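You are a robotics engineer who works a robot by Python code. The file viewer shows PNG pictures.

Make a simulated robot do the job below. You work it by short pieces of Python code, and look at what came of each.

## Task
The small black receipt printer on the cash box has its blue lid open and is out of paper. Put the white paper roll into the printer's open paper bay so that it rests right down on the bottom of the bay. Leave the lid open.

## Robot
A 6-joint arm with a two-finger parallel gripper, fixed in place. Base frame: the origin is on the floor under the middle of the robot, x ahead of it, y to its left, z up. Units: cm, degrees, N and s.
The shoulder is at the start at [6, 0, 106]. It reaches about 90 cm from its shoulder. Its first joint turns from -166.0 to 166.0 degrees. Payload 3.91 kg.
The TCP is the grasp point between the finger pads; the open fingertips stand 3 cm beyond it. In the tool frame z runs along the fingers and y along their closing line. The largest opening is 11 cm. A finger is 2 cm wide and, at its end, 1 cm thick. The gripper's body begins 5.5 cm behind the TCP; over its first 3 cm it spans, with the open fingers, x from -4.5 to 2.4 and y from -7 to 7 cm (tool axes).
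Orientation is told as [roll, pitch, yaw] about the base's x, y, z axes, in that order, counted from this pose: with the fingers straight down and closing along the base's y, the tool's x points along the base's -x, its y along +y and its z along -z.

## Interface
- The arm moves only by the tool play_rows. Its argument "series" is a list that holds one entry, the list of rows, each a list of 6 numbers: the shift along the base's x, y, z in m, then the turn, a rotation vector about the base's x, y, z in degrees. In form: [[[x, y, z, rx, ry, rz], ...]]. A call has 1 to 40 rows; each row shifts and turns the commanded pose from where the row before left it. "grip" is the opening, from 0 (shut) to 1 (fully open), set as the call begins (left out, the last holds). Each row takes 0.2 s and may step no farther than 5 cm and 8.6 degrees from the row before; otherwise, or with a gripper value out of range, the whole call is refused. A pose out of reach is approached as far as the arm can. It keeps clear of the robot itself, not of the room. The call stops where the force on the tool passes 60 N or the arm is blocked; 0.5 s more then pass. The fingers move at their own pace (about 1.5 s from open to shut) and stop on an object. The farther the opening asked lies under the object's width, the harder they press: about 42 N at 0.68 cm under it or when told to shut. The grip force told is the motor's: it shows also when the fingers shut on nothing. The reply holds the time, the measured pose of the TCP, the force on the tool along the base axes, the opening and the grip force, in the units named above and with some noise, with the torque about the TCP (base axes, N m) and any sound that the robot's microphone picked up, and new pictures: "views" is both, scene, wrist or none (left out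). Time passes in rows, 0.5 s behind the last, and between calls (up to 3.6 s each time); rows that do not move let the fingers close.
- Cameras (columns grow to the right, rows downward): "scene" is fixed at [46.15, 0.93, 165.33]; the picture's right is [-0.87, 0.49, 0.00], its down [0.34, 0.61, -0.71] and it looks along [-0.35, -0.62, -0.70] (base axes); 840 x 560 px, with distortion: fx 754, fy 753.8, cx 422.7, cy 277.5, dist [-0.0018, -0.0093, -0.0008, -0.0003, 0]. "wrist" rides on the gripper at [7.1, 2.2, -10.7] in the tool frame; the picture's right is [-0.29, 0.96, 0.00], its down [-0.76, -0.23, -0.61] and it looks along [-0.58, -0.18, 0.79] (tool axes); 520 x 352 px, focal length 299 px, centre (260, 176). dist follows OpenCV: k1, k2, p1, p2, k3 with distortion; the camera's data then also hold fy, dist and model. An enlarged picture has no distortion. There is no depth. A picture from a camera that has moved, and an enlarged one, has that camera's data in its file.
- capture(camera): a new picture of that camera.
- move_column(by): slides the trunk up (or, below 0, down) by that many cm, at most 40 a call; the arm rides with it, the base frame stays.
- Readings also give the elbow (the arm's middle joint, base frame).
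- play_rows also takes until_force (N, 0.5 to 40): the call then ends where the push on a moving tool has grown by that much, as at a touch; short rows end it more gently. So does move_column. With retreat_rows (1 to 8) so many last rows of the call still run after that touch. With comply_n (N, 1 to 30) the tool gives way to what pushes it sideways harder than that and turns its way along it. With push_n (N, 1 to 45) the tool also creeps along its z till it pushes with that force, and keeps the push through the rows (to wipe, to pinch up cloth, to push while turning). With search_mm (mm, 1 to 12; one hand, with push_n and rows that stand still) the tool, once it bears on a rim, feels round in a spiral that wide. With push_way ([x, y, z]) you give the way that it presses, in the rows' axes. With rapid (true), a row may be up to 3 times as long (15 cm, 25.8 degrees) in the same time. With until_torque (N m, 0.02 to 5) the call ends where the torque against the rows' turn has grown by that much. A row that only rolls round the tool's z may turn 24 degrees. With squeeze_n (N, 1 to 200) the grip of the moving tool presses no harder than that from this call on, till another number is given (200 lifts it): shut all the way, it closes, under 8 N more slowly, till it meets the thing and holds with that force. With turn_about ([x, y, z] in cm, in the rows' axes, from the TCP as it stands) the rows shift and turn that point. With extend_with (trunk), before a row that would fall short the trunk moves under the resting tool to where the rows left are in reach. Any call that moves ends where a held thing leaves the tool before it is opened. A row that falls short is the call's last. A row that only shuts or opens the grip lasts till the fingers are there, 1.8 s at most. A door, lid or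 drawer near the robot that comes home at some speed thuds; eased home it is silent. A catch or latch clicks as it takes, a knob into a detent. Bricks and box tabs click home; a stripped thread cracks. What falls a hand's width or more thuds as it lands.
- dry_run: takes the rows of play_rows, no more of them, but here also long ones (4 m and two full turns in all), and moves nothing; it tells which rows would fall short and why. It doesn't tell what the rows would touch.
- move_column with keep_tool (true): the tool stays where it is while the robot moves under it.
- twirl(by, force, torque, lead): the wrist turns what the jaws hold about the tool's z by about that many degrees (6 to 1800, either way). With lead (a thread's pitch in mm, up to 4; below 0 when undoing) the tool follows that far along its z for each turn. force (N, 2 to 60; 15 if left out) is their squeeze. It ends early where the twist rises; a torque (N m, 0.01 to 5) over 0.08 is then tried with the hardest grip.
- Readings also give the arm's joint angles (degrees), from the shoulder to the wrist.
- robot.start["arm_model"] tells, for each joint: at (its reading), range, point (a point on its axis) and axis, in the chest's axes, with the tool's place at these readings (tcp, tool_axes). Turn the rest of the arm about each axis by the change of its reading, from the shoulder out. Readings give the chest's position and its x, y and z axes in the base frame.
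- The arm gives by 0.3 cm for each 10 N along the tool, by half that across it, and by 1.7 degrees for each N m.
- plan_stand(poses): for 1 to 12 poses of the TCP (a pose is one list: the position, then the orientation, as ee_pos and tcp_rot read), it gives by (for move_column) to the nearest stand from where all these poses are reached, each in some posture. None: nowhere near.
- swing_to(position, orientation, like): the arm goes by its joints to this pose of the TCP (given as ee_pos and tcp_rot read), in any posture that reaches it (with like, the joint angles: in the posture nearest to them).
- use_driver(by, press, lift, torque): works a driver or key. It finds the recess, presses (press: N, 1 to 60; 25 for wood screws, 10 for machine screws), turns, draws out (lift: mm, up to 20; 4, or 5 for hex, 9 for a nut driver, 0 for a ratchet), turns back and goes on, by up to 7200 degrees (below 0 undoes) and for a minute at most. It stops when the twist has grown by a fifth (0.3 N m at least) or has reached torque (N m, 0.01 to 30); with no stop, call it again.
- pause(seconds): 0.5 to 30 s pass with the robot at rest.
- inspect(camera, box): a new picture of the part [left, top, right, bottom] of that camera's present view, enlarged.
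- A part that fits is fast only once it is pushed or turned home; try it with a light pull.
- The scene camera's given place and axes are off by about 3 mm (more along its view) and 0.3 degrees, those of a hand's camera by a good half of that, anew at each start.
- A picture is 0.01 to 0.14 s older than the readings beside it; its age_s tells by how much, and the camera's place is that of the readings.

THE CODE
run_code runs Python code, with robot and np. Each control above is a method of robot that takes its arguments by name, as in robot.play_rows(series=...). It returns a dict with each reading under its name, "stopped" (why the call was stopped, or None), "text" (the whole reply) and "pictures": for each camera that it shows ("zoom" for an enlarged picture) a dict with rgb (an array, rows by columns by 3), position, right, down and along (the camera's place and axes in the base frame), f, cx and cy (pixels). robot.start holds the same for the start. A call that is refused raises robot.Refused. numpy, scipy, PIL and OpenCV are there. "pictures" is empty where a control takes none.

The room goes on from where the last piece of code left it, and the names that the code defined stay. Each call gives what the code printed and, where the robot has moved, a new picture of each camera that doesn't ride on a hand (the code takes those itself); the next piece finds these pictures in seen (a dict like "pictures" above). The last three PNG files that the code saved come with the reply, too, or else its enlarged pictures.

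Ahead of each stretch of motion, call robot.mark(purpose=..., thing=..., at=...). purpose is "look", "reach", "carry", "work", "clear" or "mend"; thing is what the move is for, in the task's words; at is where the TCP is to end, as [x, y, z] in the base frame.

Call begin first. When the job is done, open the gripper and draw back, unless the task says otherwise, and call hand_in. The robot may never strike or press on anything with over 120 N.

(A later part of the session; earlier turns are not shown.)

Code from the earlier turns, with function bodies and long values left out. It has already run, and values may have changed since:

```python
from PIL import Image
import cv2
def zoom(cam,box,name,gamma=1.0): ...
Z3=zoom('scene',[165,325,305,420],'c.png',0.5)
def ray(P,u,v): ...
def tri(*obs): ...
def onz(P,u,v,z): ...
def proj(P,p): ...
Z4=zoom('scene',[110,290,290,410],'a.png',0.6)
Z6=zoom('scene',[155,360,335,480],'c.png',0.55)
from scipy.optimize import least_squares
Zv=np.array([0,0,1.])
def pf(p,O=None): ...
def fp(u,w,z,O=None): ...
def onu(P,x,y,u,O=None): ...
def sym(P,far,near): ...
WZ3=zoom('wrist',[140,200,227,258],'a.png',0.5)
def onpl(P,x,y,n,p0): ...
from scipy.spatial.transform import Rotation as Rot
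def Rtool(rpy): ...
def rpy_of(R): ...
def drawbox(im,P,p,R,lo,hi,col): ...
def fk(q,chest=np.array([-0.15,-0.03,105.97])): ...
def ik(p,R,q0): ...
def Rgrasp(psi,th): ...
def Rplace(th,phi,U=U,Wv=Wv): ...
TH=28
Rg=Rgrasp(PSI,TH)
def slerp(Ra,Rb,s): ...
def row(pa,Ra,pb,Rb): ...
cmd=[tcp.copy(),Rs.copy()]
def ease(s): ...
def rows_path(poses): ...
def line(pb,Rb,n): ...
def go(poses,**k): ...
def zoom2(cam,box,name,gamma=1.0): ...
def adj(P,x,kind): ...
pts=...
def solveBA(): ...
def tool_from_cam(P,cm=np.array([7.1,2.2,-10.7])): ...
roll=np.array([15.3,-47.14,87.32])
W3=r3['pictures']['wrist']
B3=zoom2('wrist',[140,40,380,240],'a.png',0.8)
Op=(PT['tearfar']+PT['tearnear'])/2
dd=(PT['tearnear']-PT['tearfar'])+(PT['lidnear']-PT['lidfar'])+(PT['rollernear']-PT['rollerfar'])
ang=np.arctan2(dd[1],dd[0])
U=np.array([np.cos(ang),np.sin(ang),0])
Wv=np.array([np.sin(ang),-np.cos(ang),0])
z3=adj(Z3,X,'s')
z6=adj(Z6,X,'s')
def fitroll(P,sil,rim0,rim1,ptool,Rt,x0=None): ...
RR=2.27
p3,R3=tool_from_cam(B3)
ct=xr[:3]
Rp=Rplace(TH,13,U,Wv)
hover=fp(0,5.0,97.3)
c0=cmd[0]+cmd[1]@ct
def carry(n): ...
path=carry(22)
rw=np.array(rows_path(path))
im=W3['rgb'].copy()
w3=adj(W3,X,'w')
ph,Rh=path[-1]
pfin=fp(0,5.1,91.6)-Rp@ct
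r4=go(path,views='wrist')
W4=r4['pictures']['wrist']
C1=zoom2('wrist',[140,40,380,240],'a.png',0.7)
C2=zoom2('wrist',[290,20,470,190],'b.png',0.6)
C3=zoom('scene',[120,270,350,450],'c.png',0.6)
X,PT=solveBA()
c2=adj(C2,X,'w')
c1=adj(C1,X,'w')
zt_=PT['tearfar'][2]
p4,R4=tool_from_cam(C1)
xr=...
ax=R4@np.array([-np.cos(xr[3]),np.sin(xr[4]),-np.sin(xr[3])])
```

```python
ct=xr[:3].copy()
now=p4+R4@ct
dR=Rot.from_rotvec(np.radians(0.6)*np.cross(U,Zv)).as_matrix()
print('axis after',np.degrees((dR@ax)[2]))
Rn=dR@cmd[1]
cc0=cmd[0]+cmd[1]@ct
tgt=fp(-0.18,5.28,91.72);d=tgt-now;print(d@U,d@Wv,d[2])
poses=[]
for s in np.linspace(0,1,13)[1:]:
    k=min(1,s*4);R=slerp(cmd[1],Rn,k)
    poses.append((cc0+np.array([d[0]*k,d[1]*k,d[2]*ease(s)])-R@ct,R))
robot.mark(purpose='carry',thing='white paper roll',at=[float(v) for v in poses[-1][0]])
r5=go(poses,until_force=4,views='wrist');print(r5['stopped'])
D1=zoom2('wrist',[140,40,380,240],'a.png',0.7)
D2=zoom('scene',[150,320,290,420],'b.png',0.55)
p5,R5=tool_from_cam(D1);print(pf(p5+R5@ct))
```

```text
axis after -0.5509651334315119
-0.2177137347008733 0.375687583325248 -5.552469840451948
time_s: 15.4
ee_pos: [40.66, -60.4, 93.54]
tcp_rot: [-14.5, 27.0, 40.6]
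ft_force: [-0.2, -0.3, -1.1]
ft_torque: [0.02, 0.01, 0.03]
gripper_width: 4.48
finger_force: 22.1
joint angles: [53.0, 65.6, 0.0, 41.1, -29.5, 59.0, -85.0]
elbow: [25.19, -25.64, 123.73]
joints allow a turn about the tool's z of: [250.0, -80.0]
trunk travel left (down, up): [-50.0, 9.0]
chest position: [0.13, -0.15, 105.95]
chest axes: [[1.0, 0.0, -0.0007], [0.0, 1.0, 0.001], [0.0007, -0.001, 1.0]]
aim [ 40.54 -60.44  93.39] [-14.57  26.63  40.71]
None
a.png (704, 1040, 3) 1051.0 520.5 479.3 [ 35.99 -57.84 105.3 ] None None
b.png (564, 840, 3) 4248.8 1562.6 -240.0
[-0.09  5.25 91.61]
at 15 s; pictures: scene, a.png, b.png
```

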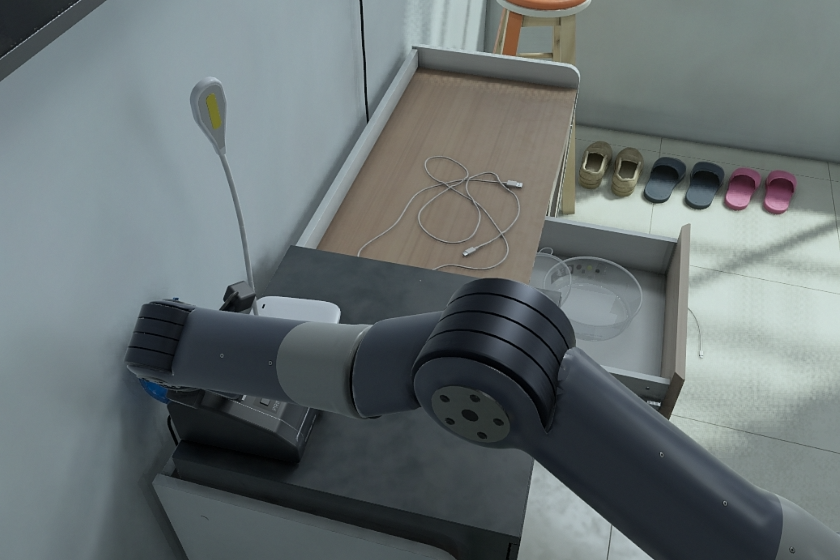

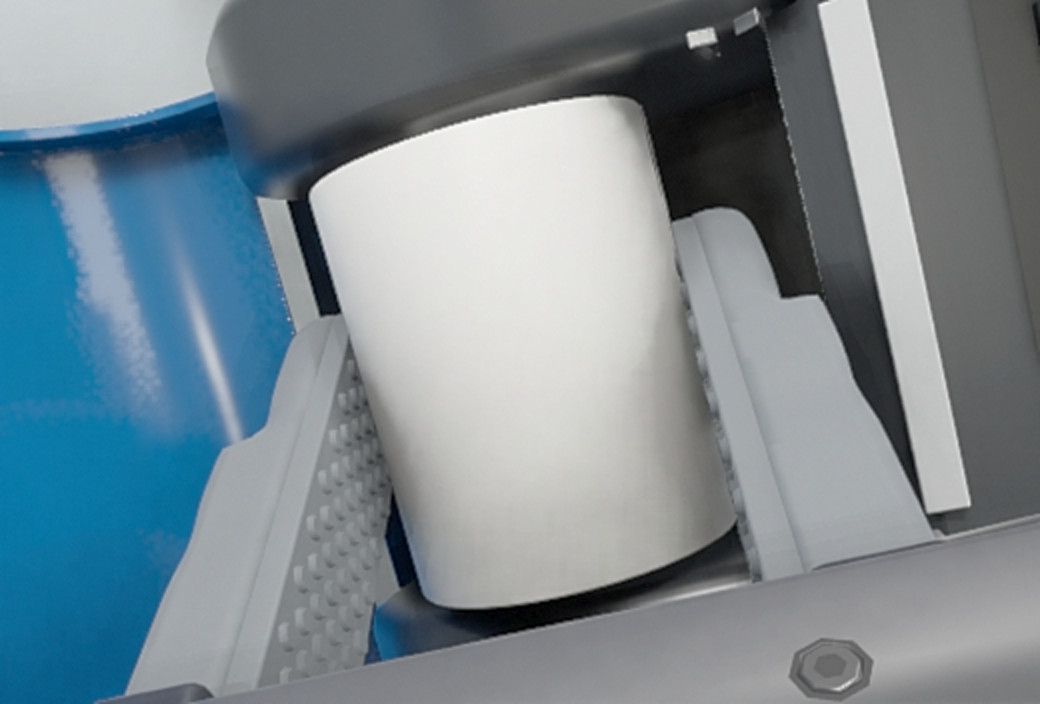

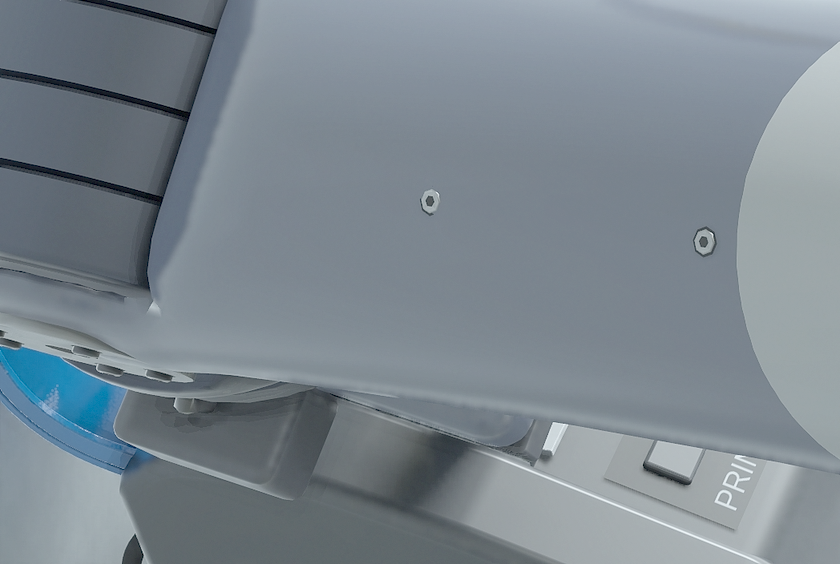

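```python
d1=adj(D1,X,'w')
print('tear',[pf(onz(d1,*p,92.27)) for p in [(971,506),(926,514),(819,6)]])
robot.mark(purpose='clear',thing='white paper roll',at=[float(v) for v in cmd[0]])
r6=robot.play_rows(series=[[[0,0,0,0,0,0]]*2],grip=0.447,views='wrist');print(r6['text'])
E1=zoom2('wrist',[140,40,380,240],'a.png',0.7)
```

```text
tear [array([ 2.9 ,  0.07, 92.27]), array([ 2.91,  0.58, 92.27]), array([-3.05,  0.55, 92.27])]
time_s: 16.1
ee_pos: [40.6, -60.28, 93.44]
tcp_rot: [-14.6, 26.5, 40.6]
ft_force: [0.6, 0.7, 2.8]
mean force: [0.11, 0.17, 1.32]
ft_torque: [0.09, 0.01, -0.05]
gripper_width: 4.9
finger_force: 0.0
joint angles: [53.2, 65.4, 0.0, 41.3, -29.0, 58.9, -85.2]
elbow: [25.26, -25.55, 123.88]
joints allow a turn about the tool's z of: [250.0, -80.0]
trunk travel left (down, up): [-50.0, 9.0]
chest position: [0.12, -0.13, 105.96]
chest axes: [[1.0, 0.0, -0.0006], [0.0, 1.0, 0.0008], [0.0006, -0.0008, 1.0]]
a.png (704, 1040, 3) 1051.0 520.5 479.3 [ 35.88 -57.85 105.41] None None
at 16 s; pictures: scene, a.png
```

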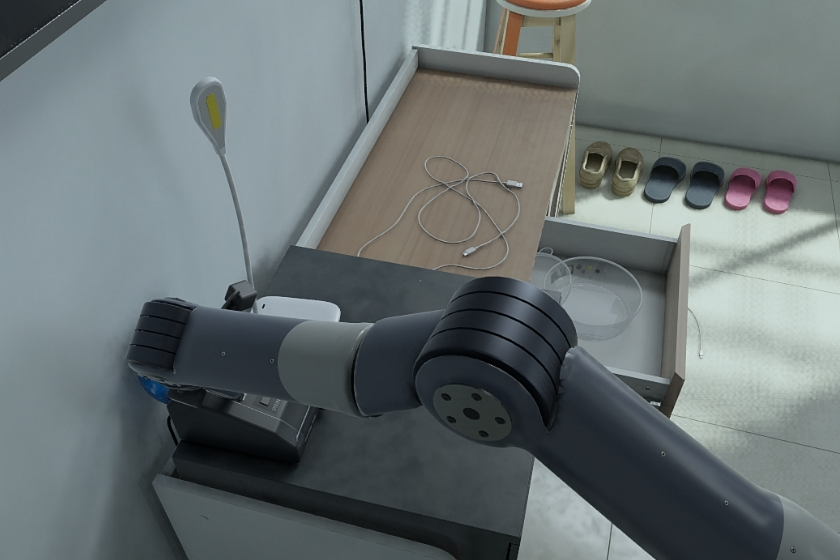

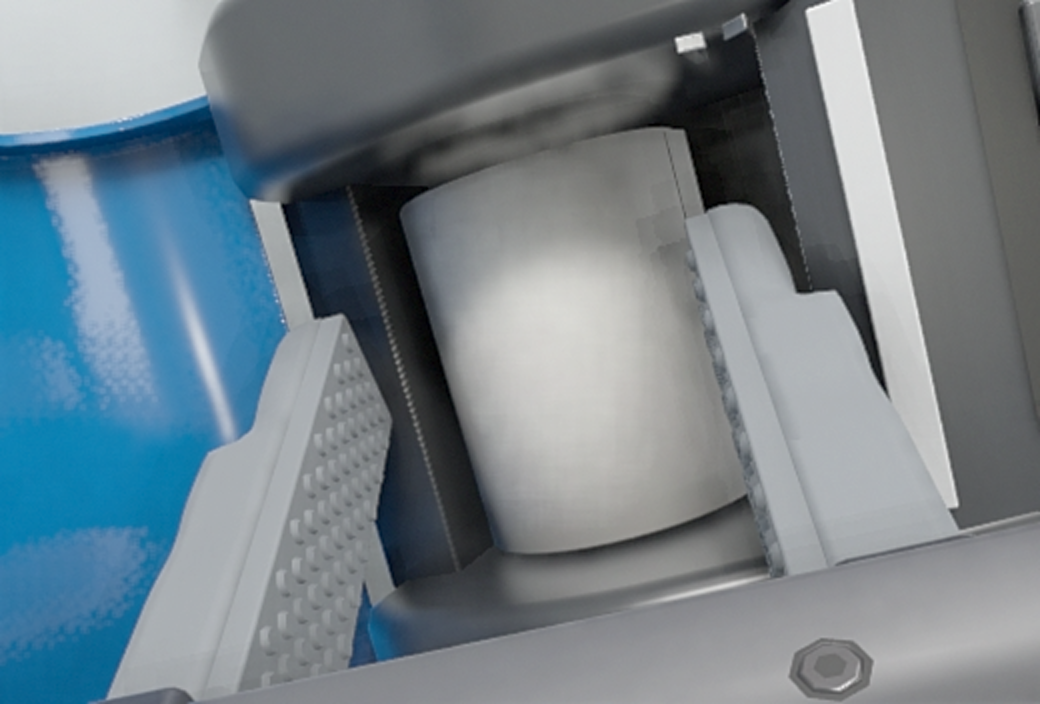

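```python
pa,Ra=cmd[0].copy(),cmd[1].copy()
up=np.cos(np.radians(13))*Zv-np.sin(np.radians(13))*Wv
p_mid=pa+6.5*up
p_end=p_mid+8*Zv-7*Wv
robot.mark(purpose='clear',thing='white paper roll',at=[float(v) for v in p_end])
r7=go([(pa+6.5*up*s,Ra) for s in (.08,.22,.44,.7,1)],views='wrist')
G1=zoom2('wrist',[170,50,380,220],'a.png',0.7)
```

```text
time_s: 17.7
ee_pos: [39.4, -59.24, 99.88]
tcp_rot: [-14.7, 26.5, 40.6]
ft_force: [-0.4, -0.1, 0.9]
ft_torque: [0.02, -0.02, -0.02]
gripper_width: 4.9
finger_force: 0.1
joint angles: [53.4, 58.5, 0.0, 43.7, -27.7, 62.7, -88.0]
elbow: [23.45, -23.68, 127.4]
joints allow a turn about the tool's z of: [260.0, -80.0]
trunk travel left (down, up): [-50.0, 9.0]
chest position: [0.12, -0.14, 105.95]
chest axes: [[1.0, 0.0, -0.0006], [0.0, 1.0, 0.0009], [0.0006, -0.0009, 1.0]]
aim [ 39.46 -59.46  99.73] [-14.57  26.63  40.71]
a.png (704, 1040, 3) 1236.4 458.3 522.3 [ 34.7  -56.92 111.77] None None
at 18 s; pictures: scene, a.png
```

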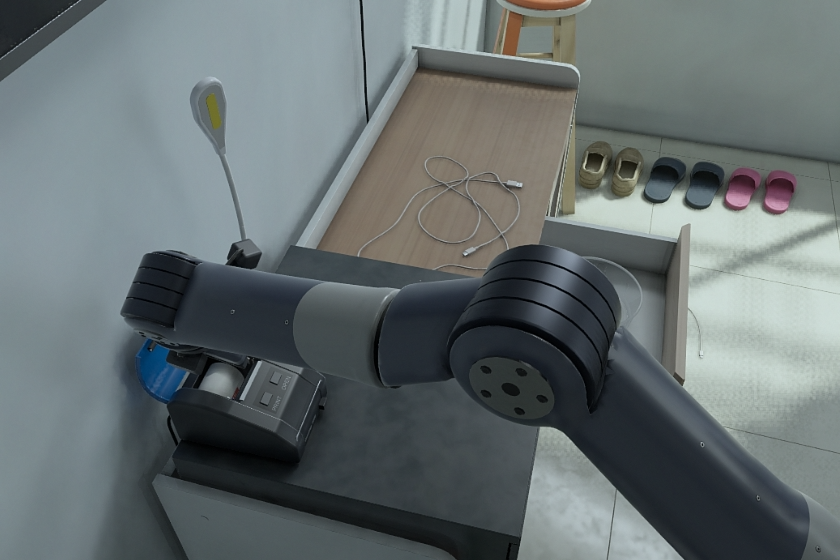

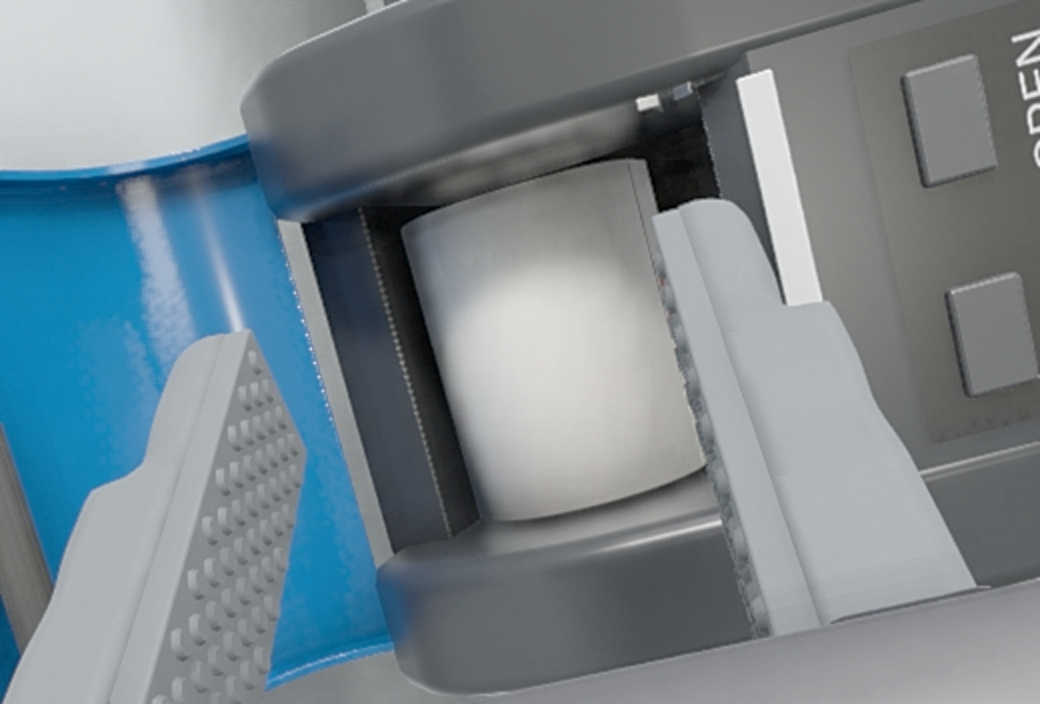

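```python
H1=zoom('scene',[165,325,305,420],'b.png',0.6)
g1=adj(G1,X,'w');e1=adj(E1,X,'w')
obs=[(g1,(404,240)),(g1,(440,375)),(g1,(476,510)),(g1,(645,165)),(e1,(402,218)),(e1,(448,385)),(e1,(492,535)),(e1,(686,135)),(e1,(700,205))]
def rs(x):
    c=fp(-.18,x[0],x[1]);a=U+x[2]*Wv+x[3]*Zv;o_=[]
    for P,uv in obs:
        o,d=ray(P,*uv);n=np.cross(d,a);n/=np.linalg.norm(n);o_.append(abs((o-c)@n)-RR)
    return o_+[x[3]*.5]
r=least_squares(rs,[4.8,89,0,0]);print(r.x,r.fun,'underside',r.x[1]-RR)
print('floor',onu(adj(Z3,X,'s'),303,316,-3.26),onu(adj(Z3,X,'s'),462,350,-3.26))
im=(255*(H1['rgb']/255.)**.6).astype(np.uint8).copy();h1=adj(H1,X,'s')
for uu_ in (-3.02,2.66):
    for t in np.linspace(0,2*np.pi,70):
        cv2.circle(im,tuple(int(round(v)) for v in proj(h1,fp(uu_,r.x[0]+RR*np.cos(t),r.x[1]+RR*np.sin(t)))),1,(255,0,0),-1)
Image.fromarray(im).save('b.png')
```

```text
b.png (564, 840, 3) 4469.6 1533.1 -281.8
[ 5.25 89.16  0.04 -0.08] [ 0.07  0.06  0.06 -0.03 -0.05 -0.04 -0.07  0.04  0.03 -0.04] underside 86.89470860385889
floor [-3.26  7.63 86.76] [-3.26  3.93 86.59]
at 18 s; pictures: b.png
```

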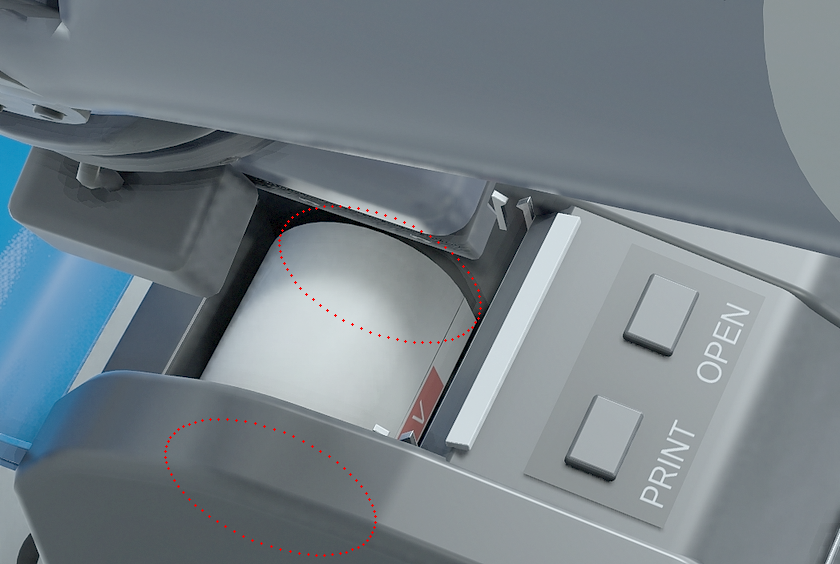

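```python
p_end=cmd[0]+10*Zv-13*Wv
robot.mark(purpose='clear',thing='white paper roll',at=[float(v) for v in p_end])
r8=go(line(p_end,cmd[1],7),grip=1.0,views='wrist')
H2=zoom('scene',[165,325,305,420],'b.png',0.6)
Image.fromarray(r8['pictures']['wrist']['rgb']).resize((1040,704),Image.BICUBIC).save('a.png')
t=np.linspace(0,2*np.pi,2000)
def rs2(x):
    c=fp(x[4],x[0],x[1]);a=U+x[2]*Wv+x[3]*Zv;a/=np.linalg.norm(a);o_=[]
    for P,uv in obs+[(h1,(270,250)),(h1,(203,375))]:
        o,d=ray(P,*uv);n=np.cross(d,a);n/=np.linalg.norm(n);o_.append(abs((o-c)@n)-RR)
    e_=np.cross(a,Zv);e_/=np.linalg.norm(e_);f_=np.cross(a,e_)
    for P,sg,L in [(h1,-1,[(320,222),(380,230),(440,264),(472,305)]),(g1,-1,[(450,204),(520,181),(600,161)]),(g1,1,[(520,520),(600,506),(680,477)])]:
        C=c+sg*2.84*a+RR*(np.cos(t)[:,None]*e_+np.sin(t)[:,None]*f_)
        for uv in L:
            o,d=ray(P,*uv);o_.append(np.linalg.norm(np.cross(C-o,d),axis=1).min())
    return o_
r=least_squares(rs2,[5.2,88.9,0,0,-.1]);print(r.x,r.fun,'underside',r.x[1]-RR)
```

```text
time_s: 20.3
ee_pos: [30.13, -50.48, 109.71]
tcp_rot: [-14.6, 26.5, 40.6]
ft_force: [-0.2, -0.2, -0.1]
ft_torque: [-0.02, -0.02, -0.01]
gripper_width: 10.94
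finger_force: 0.0
joint angles: [56.1, 32.6, 0.0, 70.8, -27.3, 60.5, -90.0]
elbow: [15.47, -14.18, 138.27]
joints allow a turn about the tool's z of: [260.0, -80.0]
trunk travel left (down, up): [-50.0, 9.0]
chest position: [0.09, -0.11, 105.95]
chest axes: [[1.0, 0.0, -0.0003], [0.0, 1.0, 0.0005], [0.0003, -0.0005, 1.0]]
aim [ 29.88 -50.67 109.73] [-14.57  26.63  40.71]
b.png (564, 840, 3) 4469.6 1533.1 -281.8
[ 5.34 88.93  0.01  0.02  0.02] [ 0.09  0.07  0.05  0.04  0.01 -0.01 -0.08  0.13  0.1   0.09  0.03  0.04
  0.04  0.04  0.02  0.01  0.03  0.05  0.01  0.03  0.05] underside 86.65947034271238
at 20 s; pictures: scene, b.png, a.png
```

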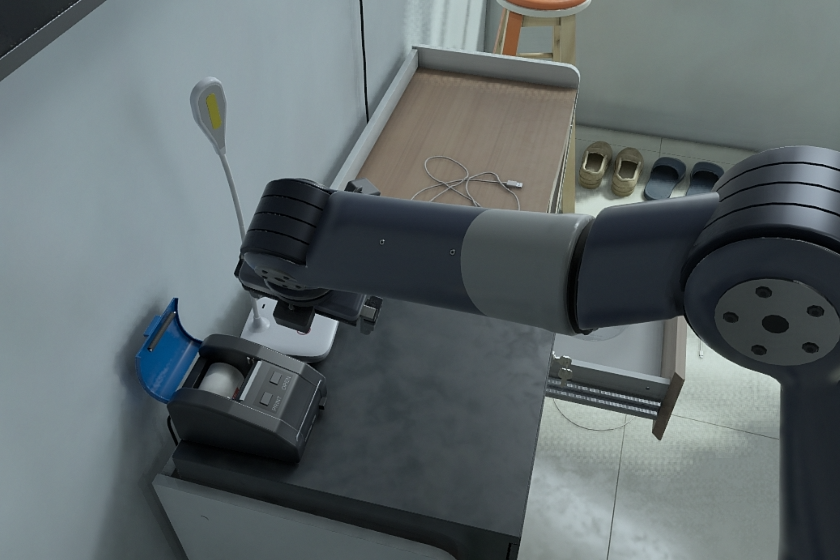

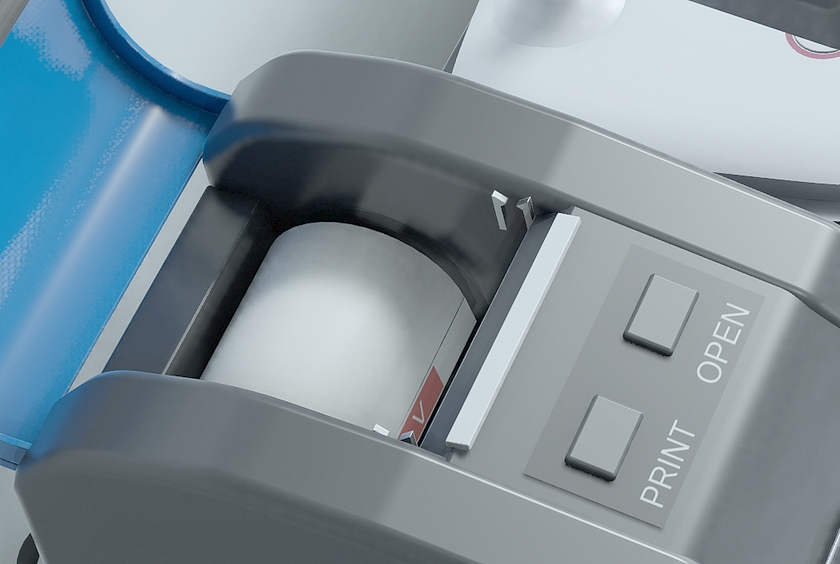

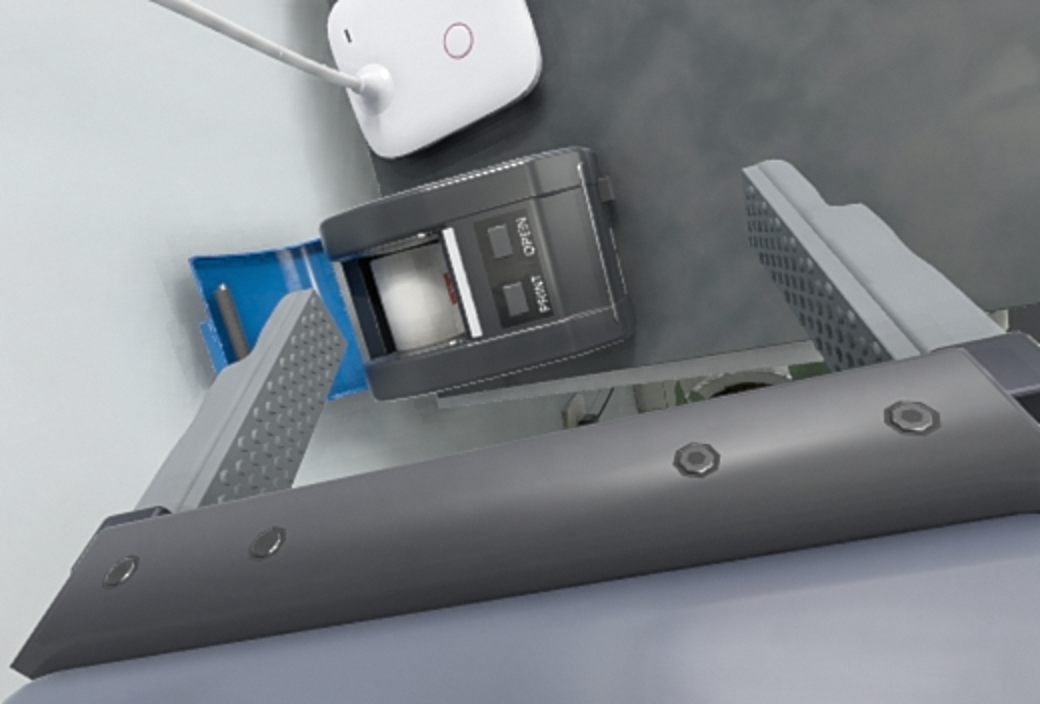

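Request:
hand_in()

```text
Handed in.
```

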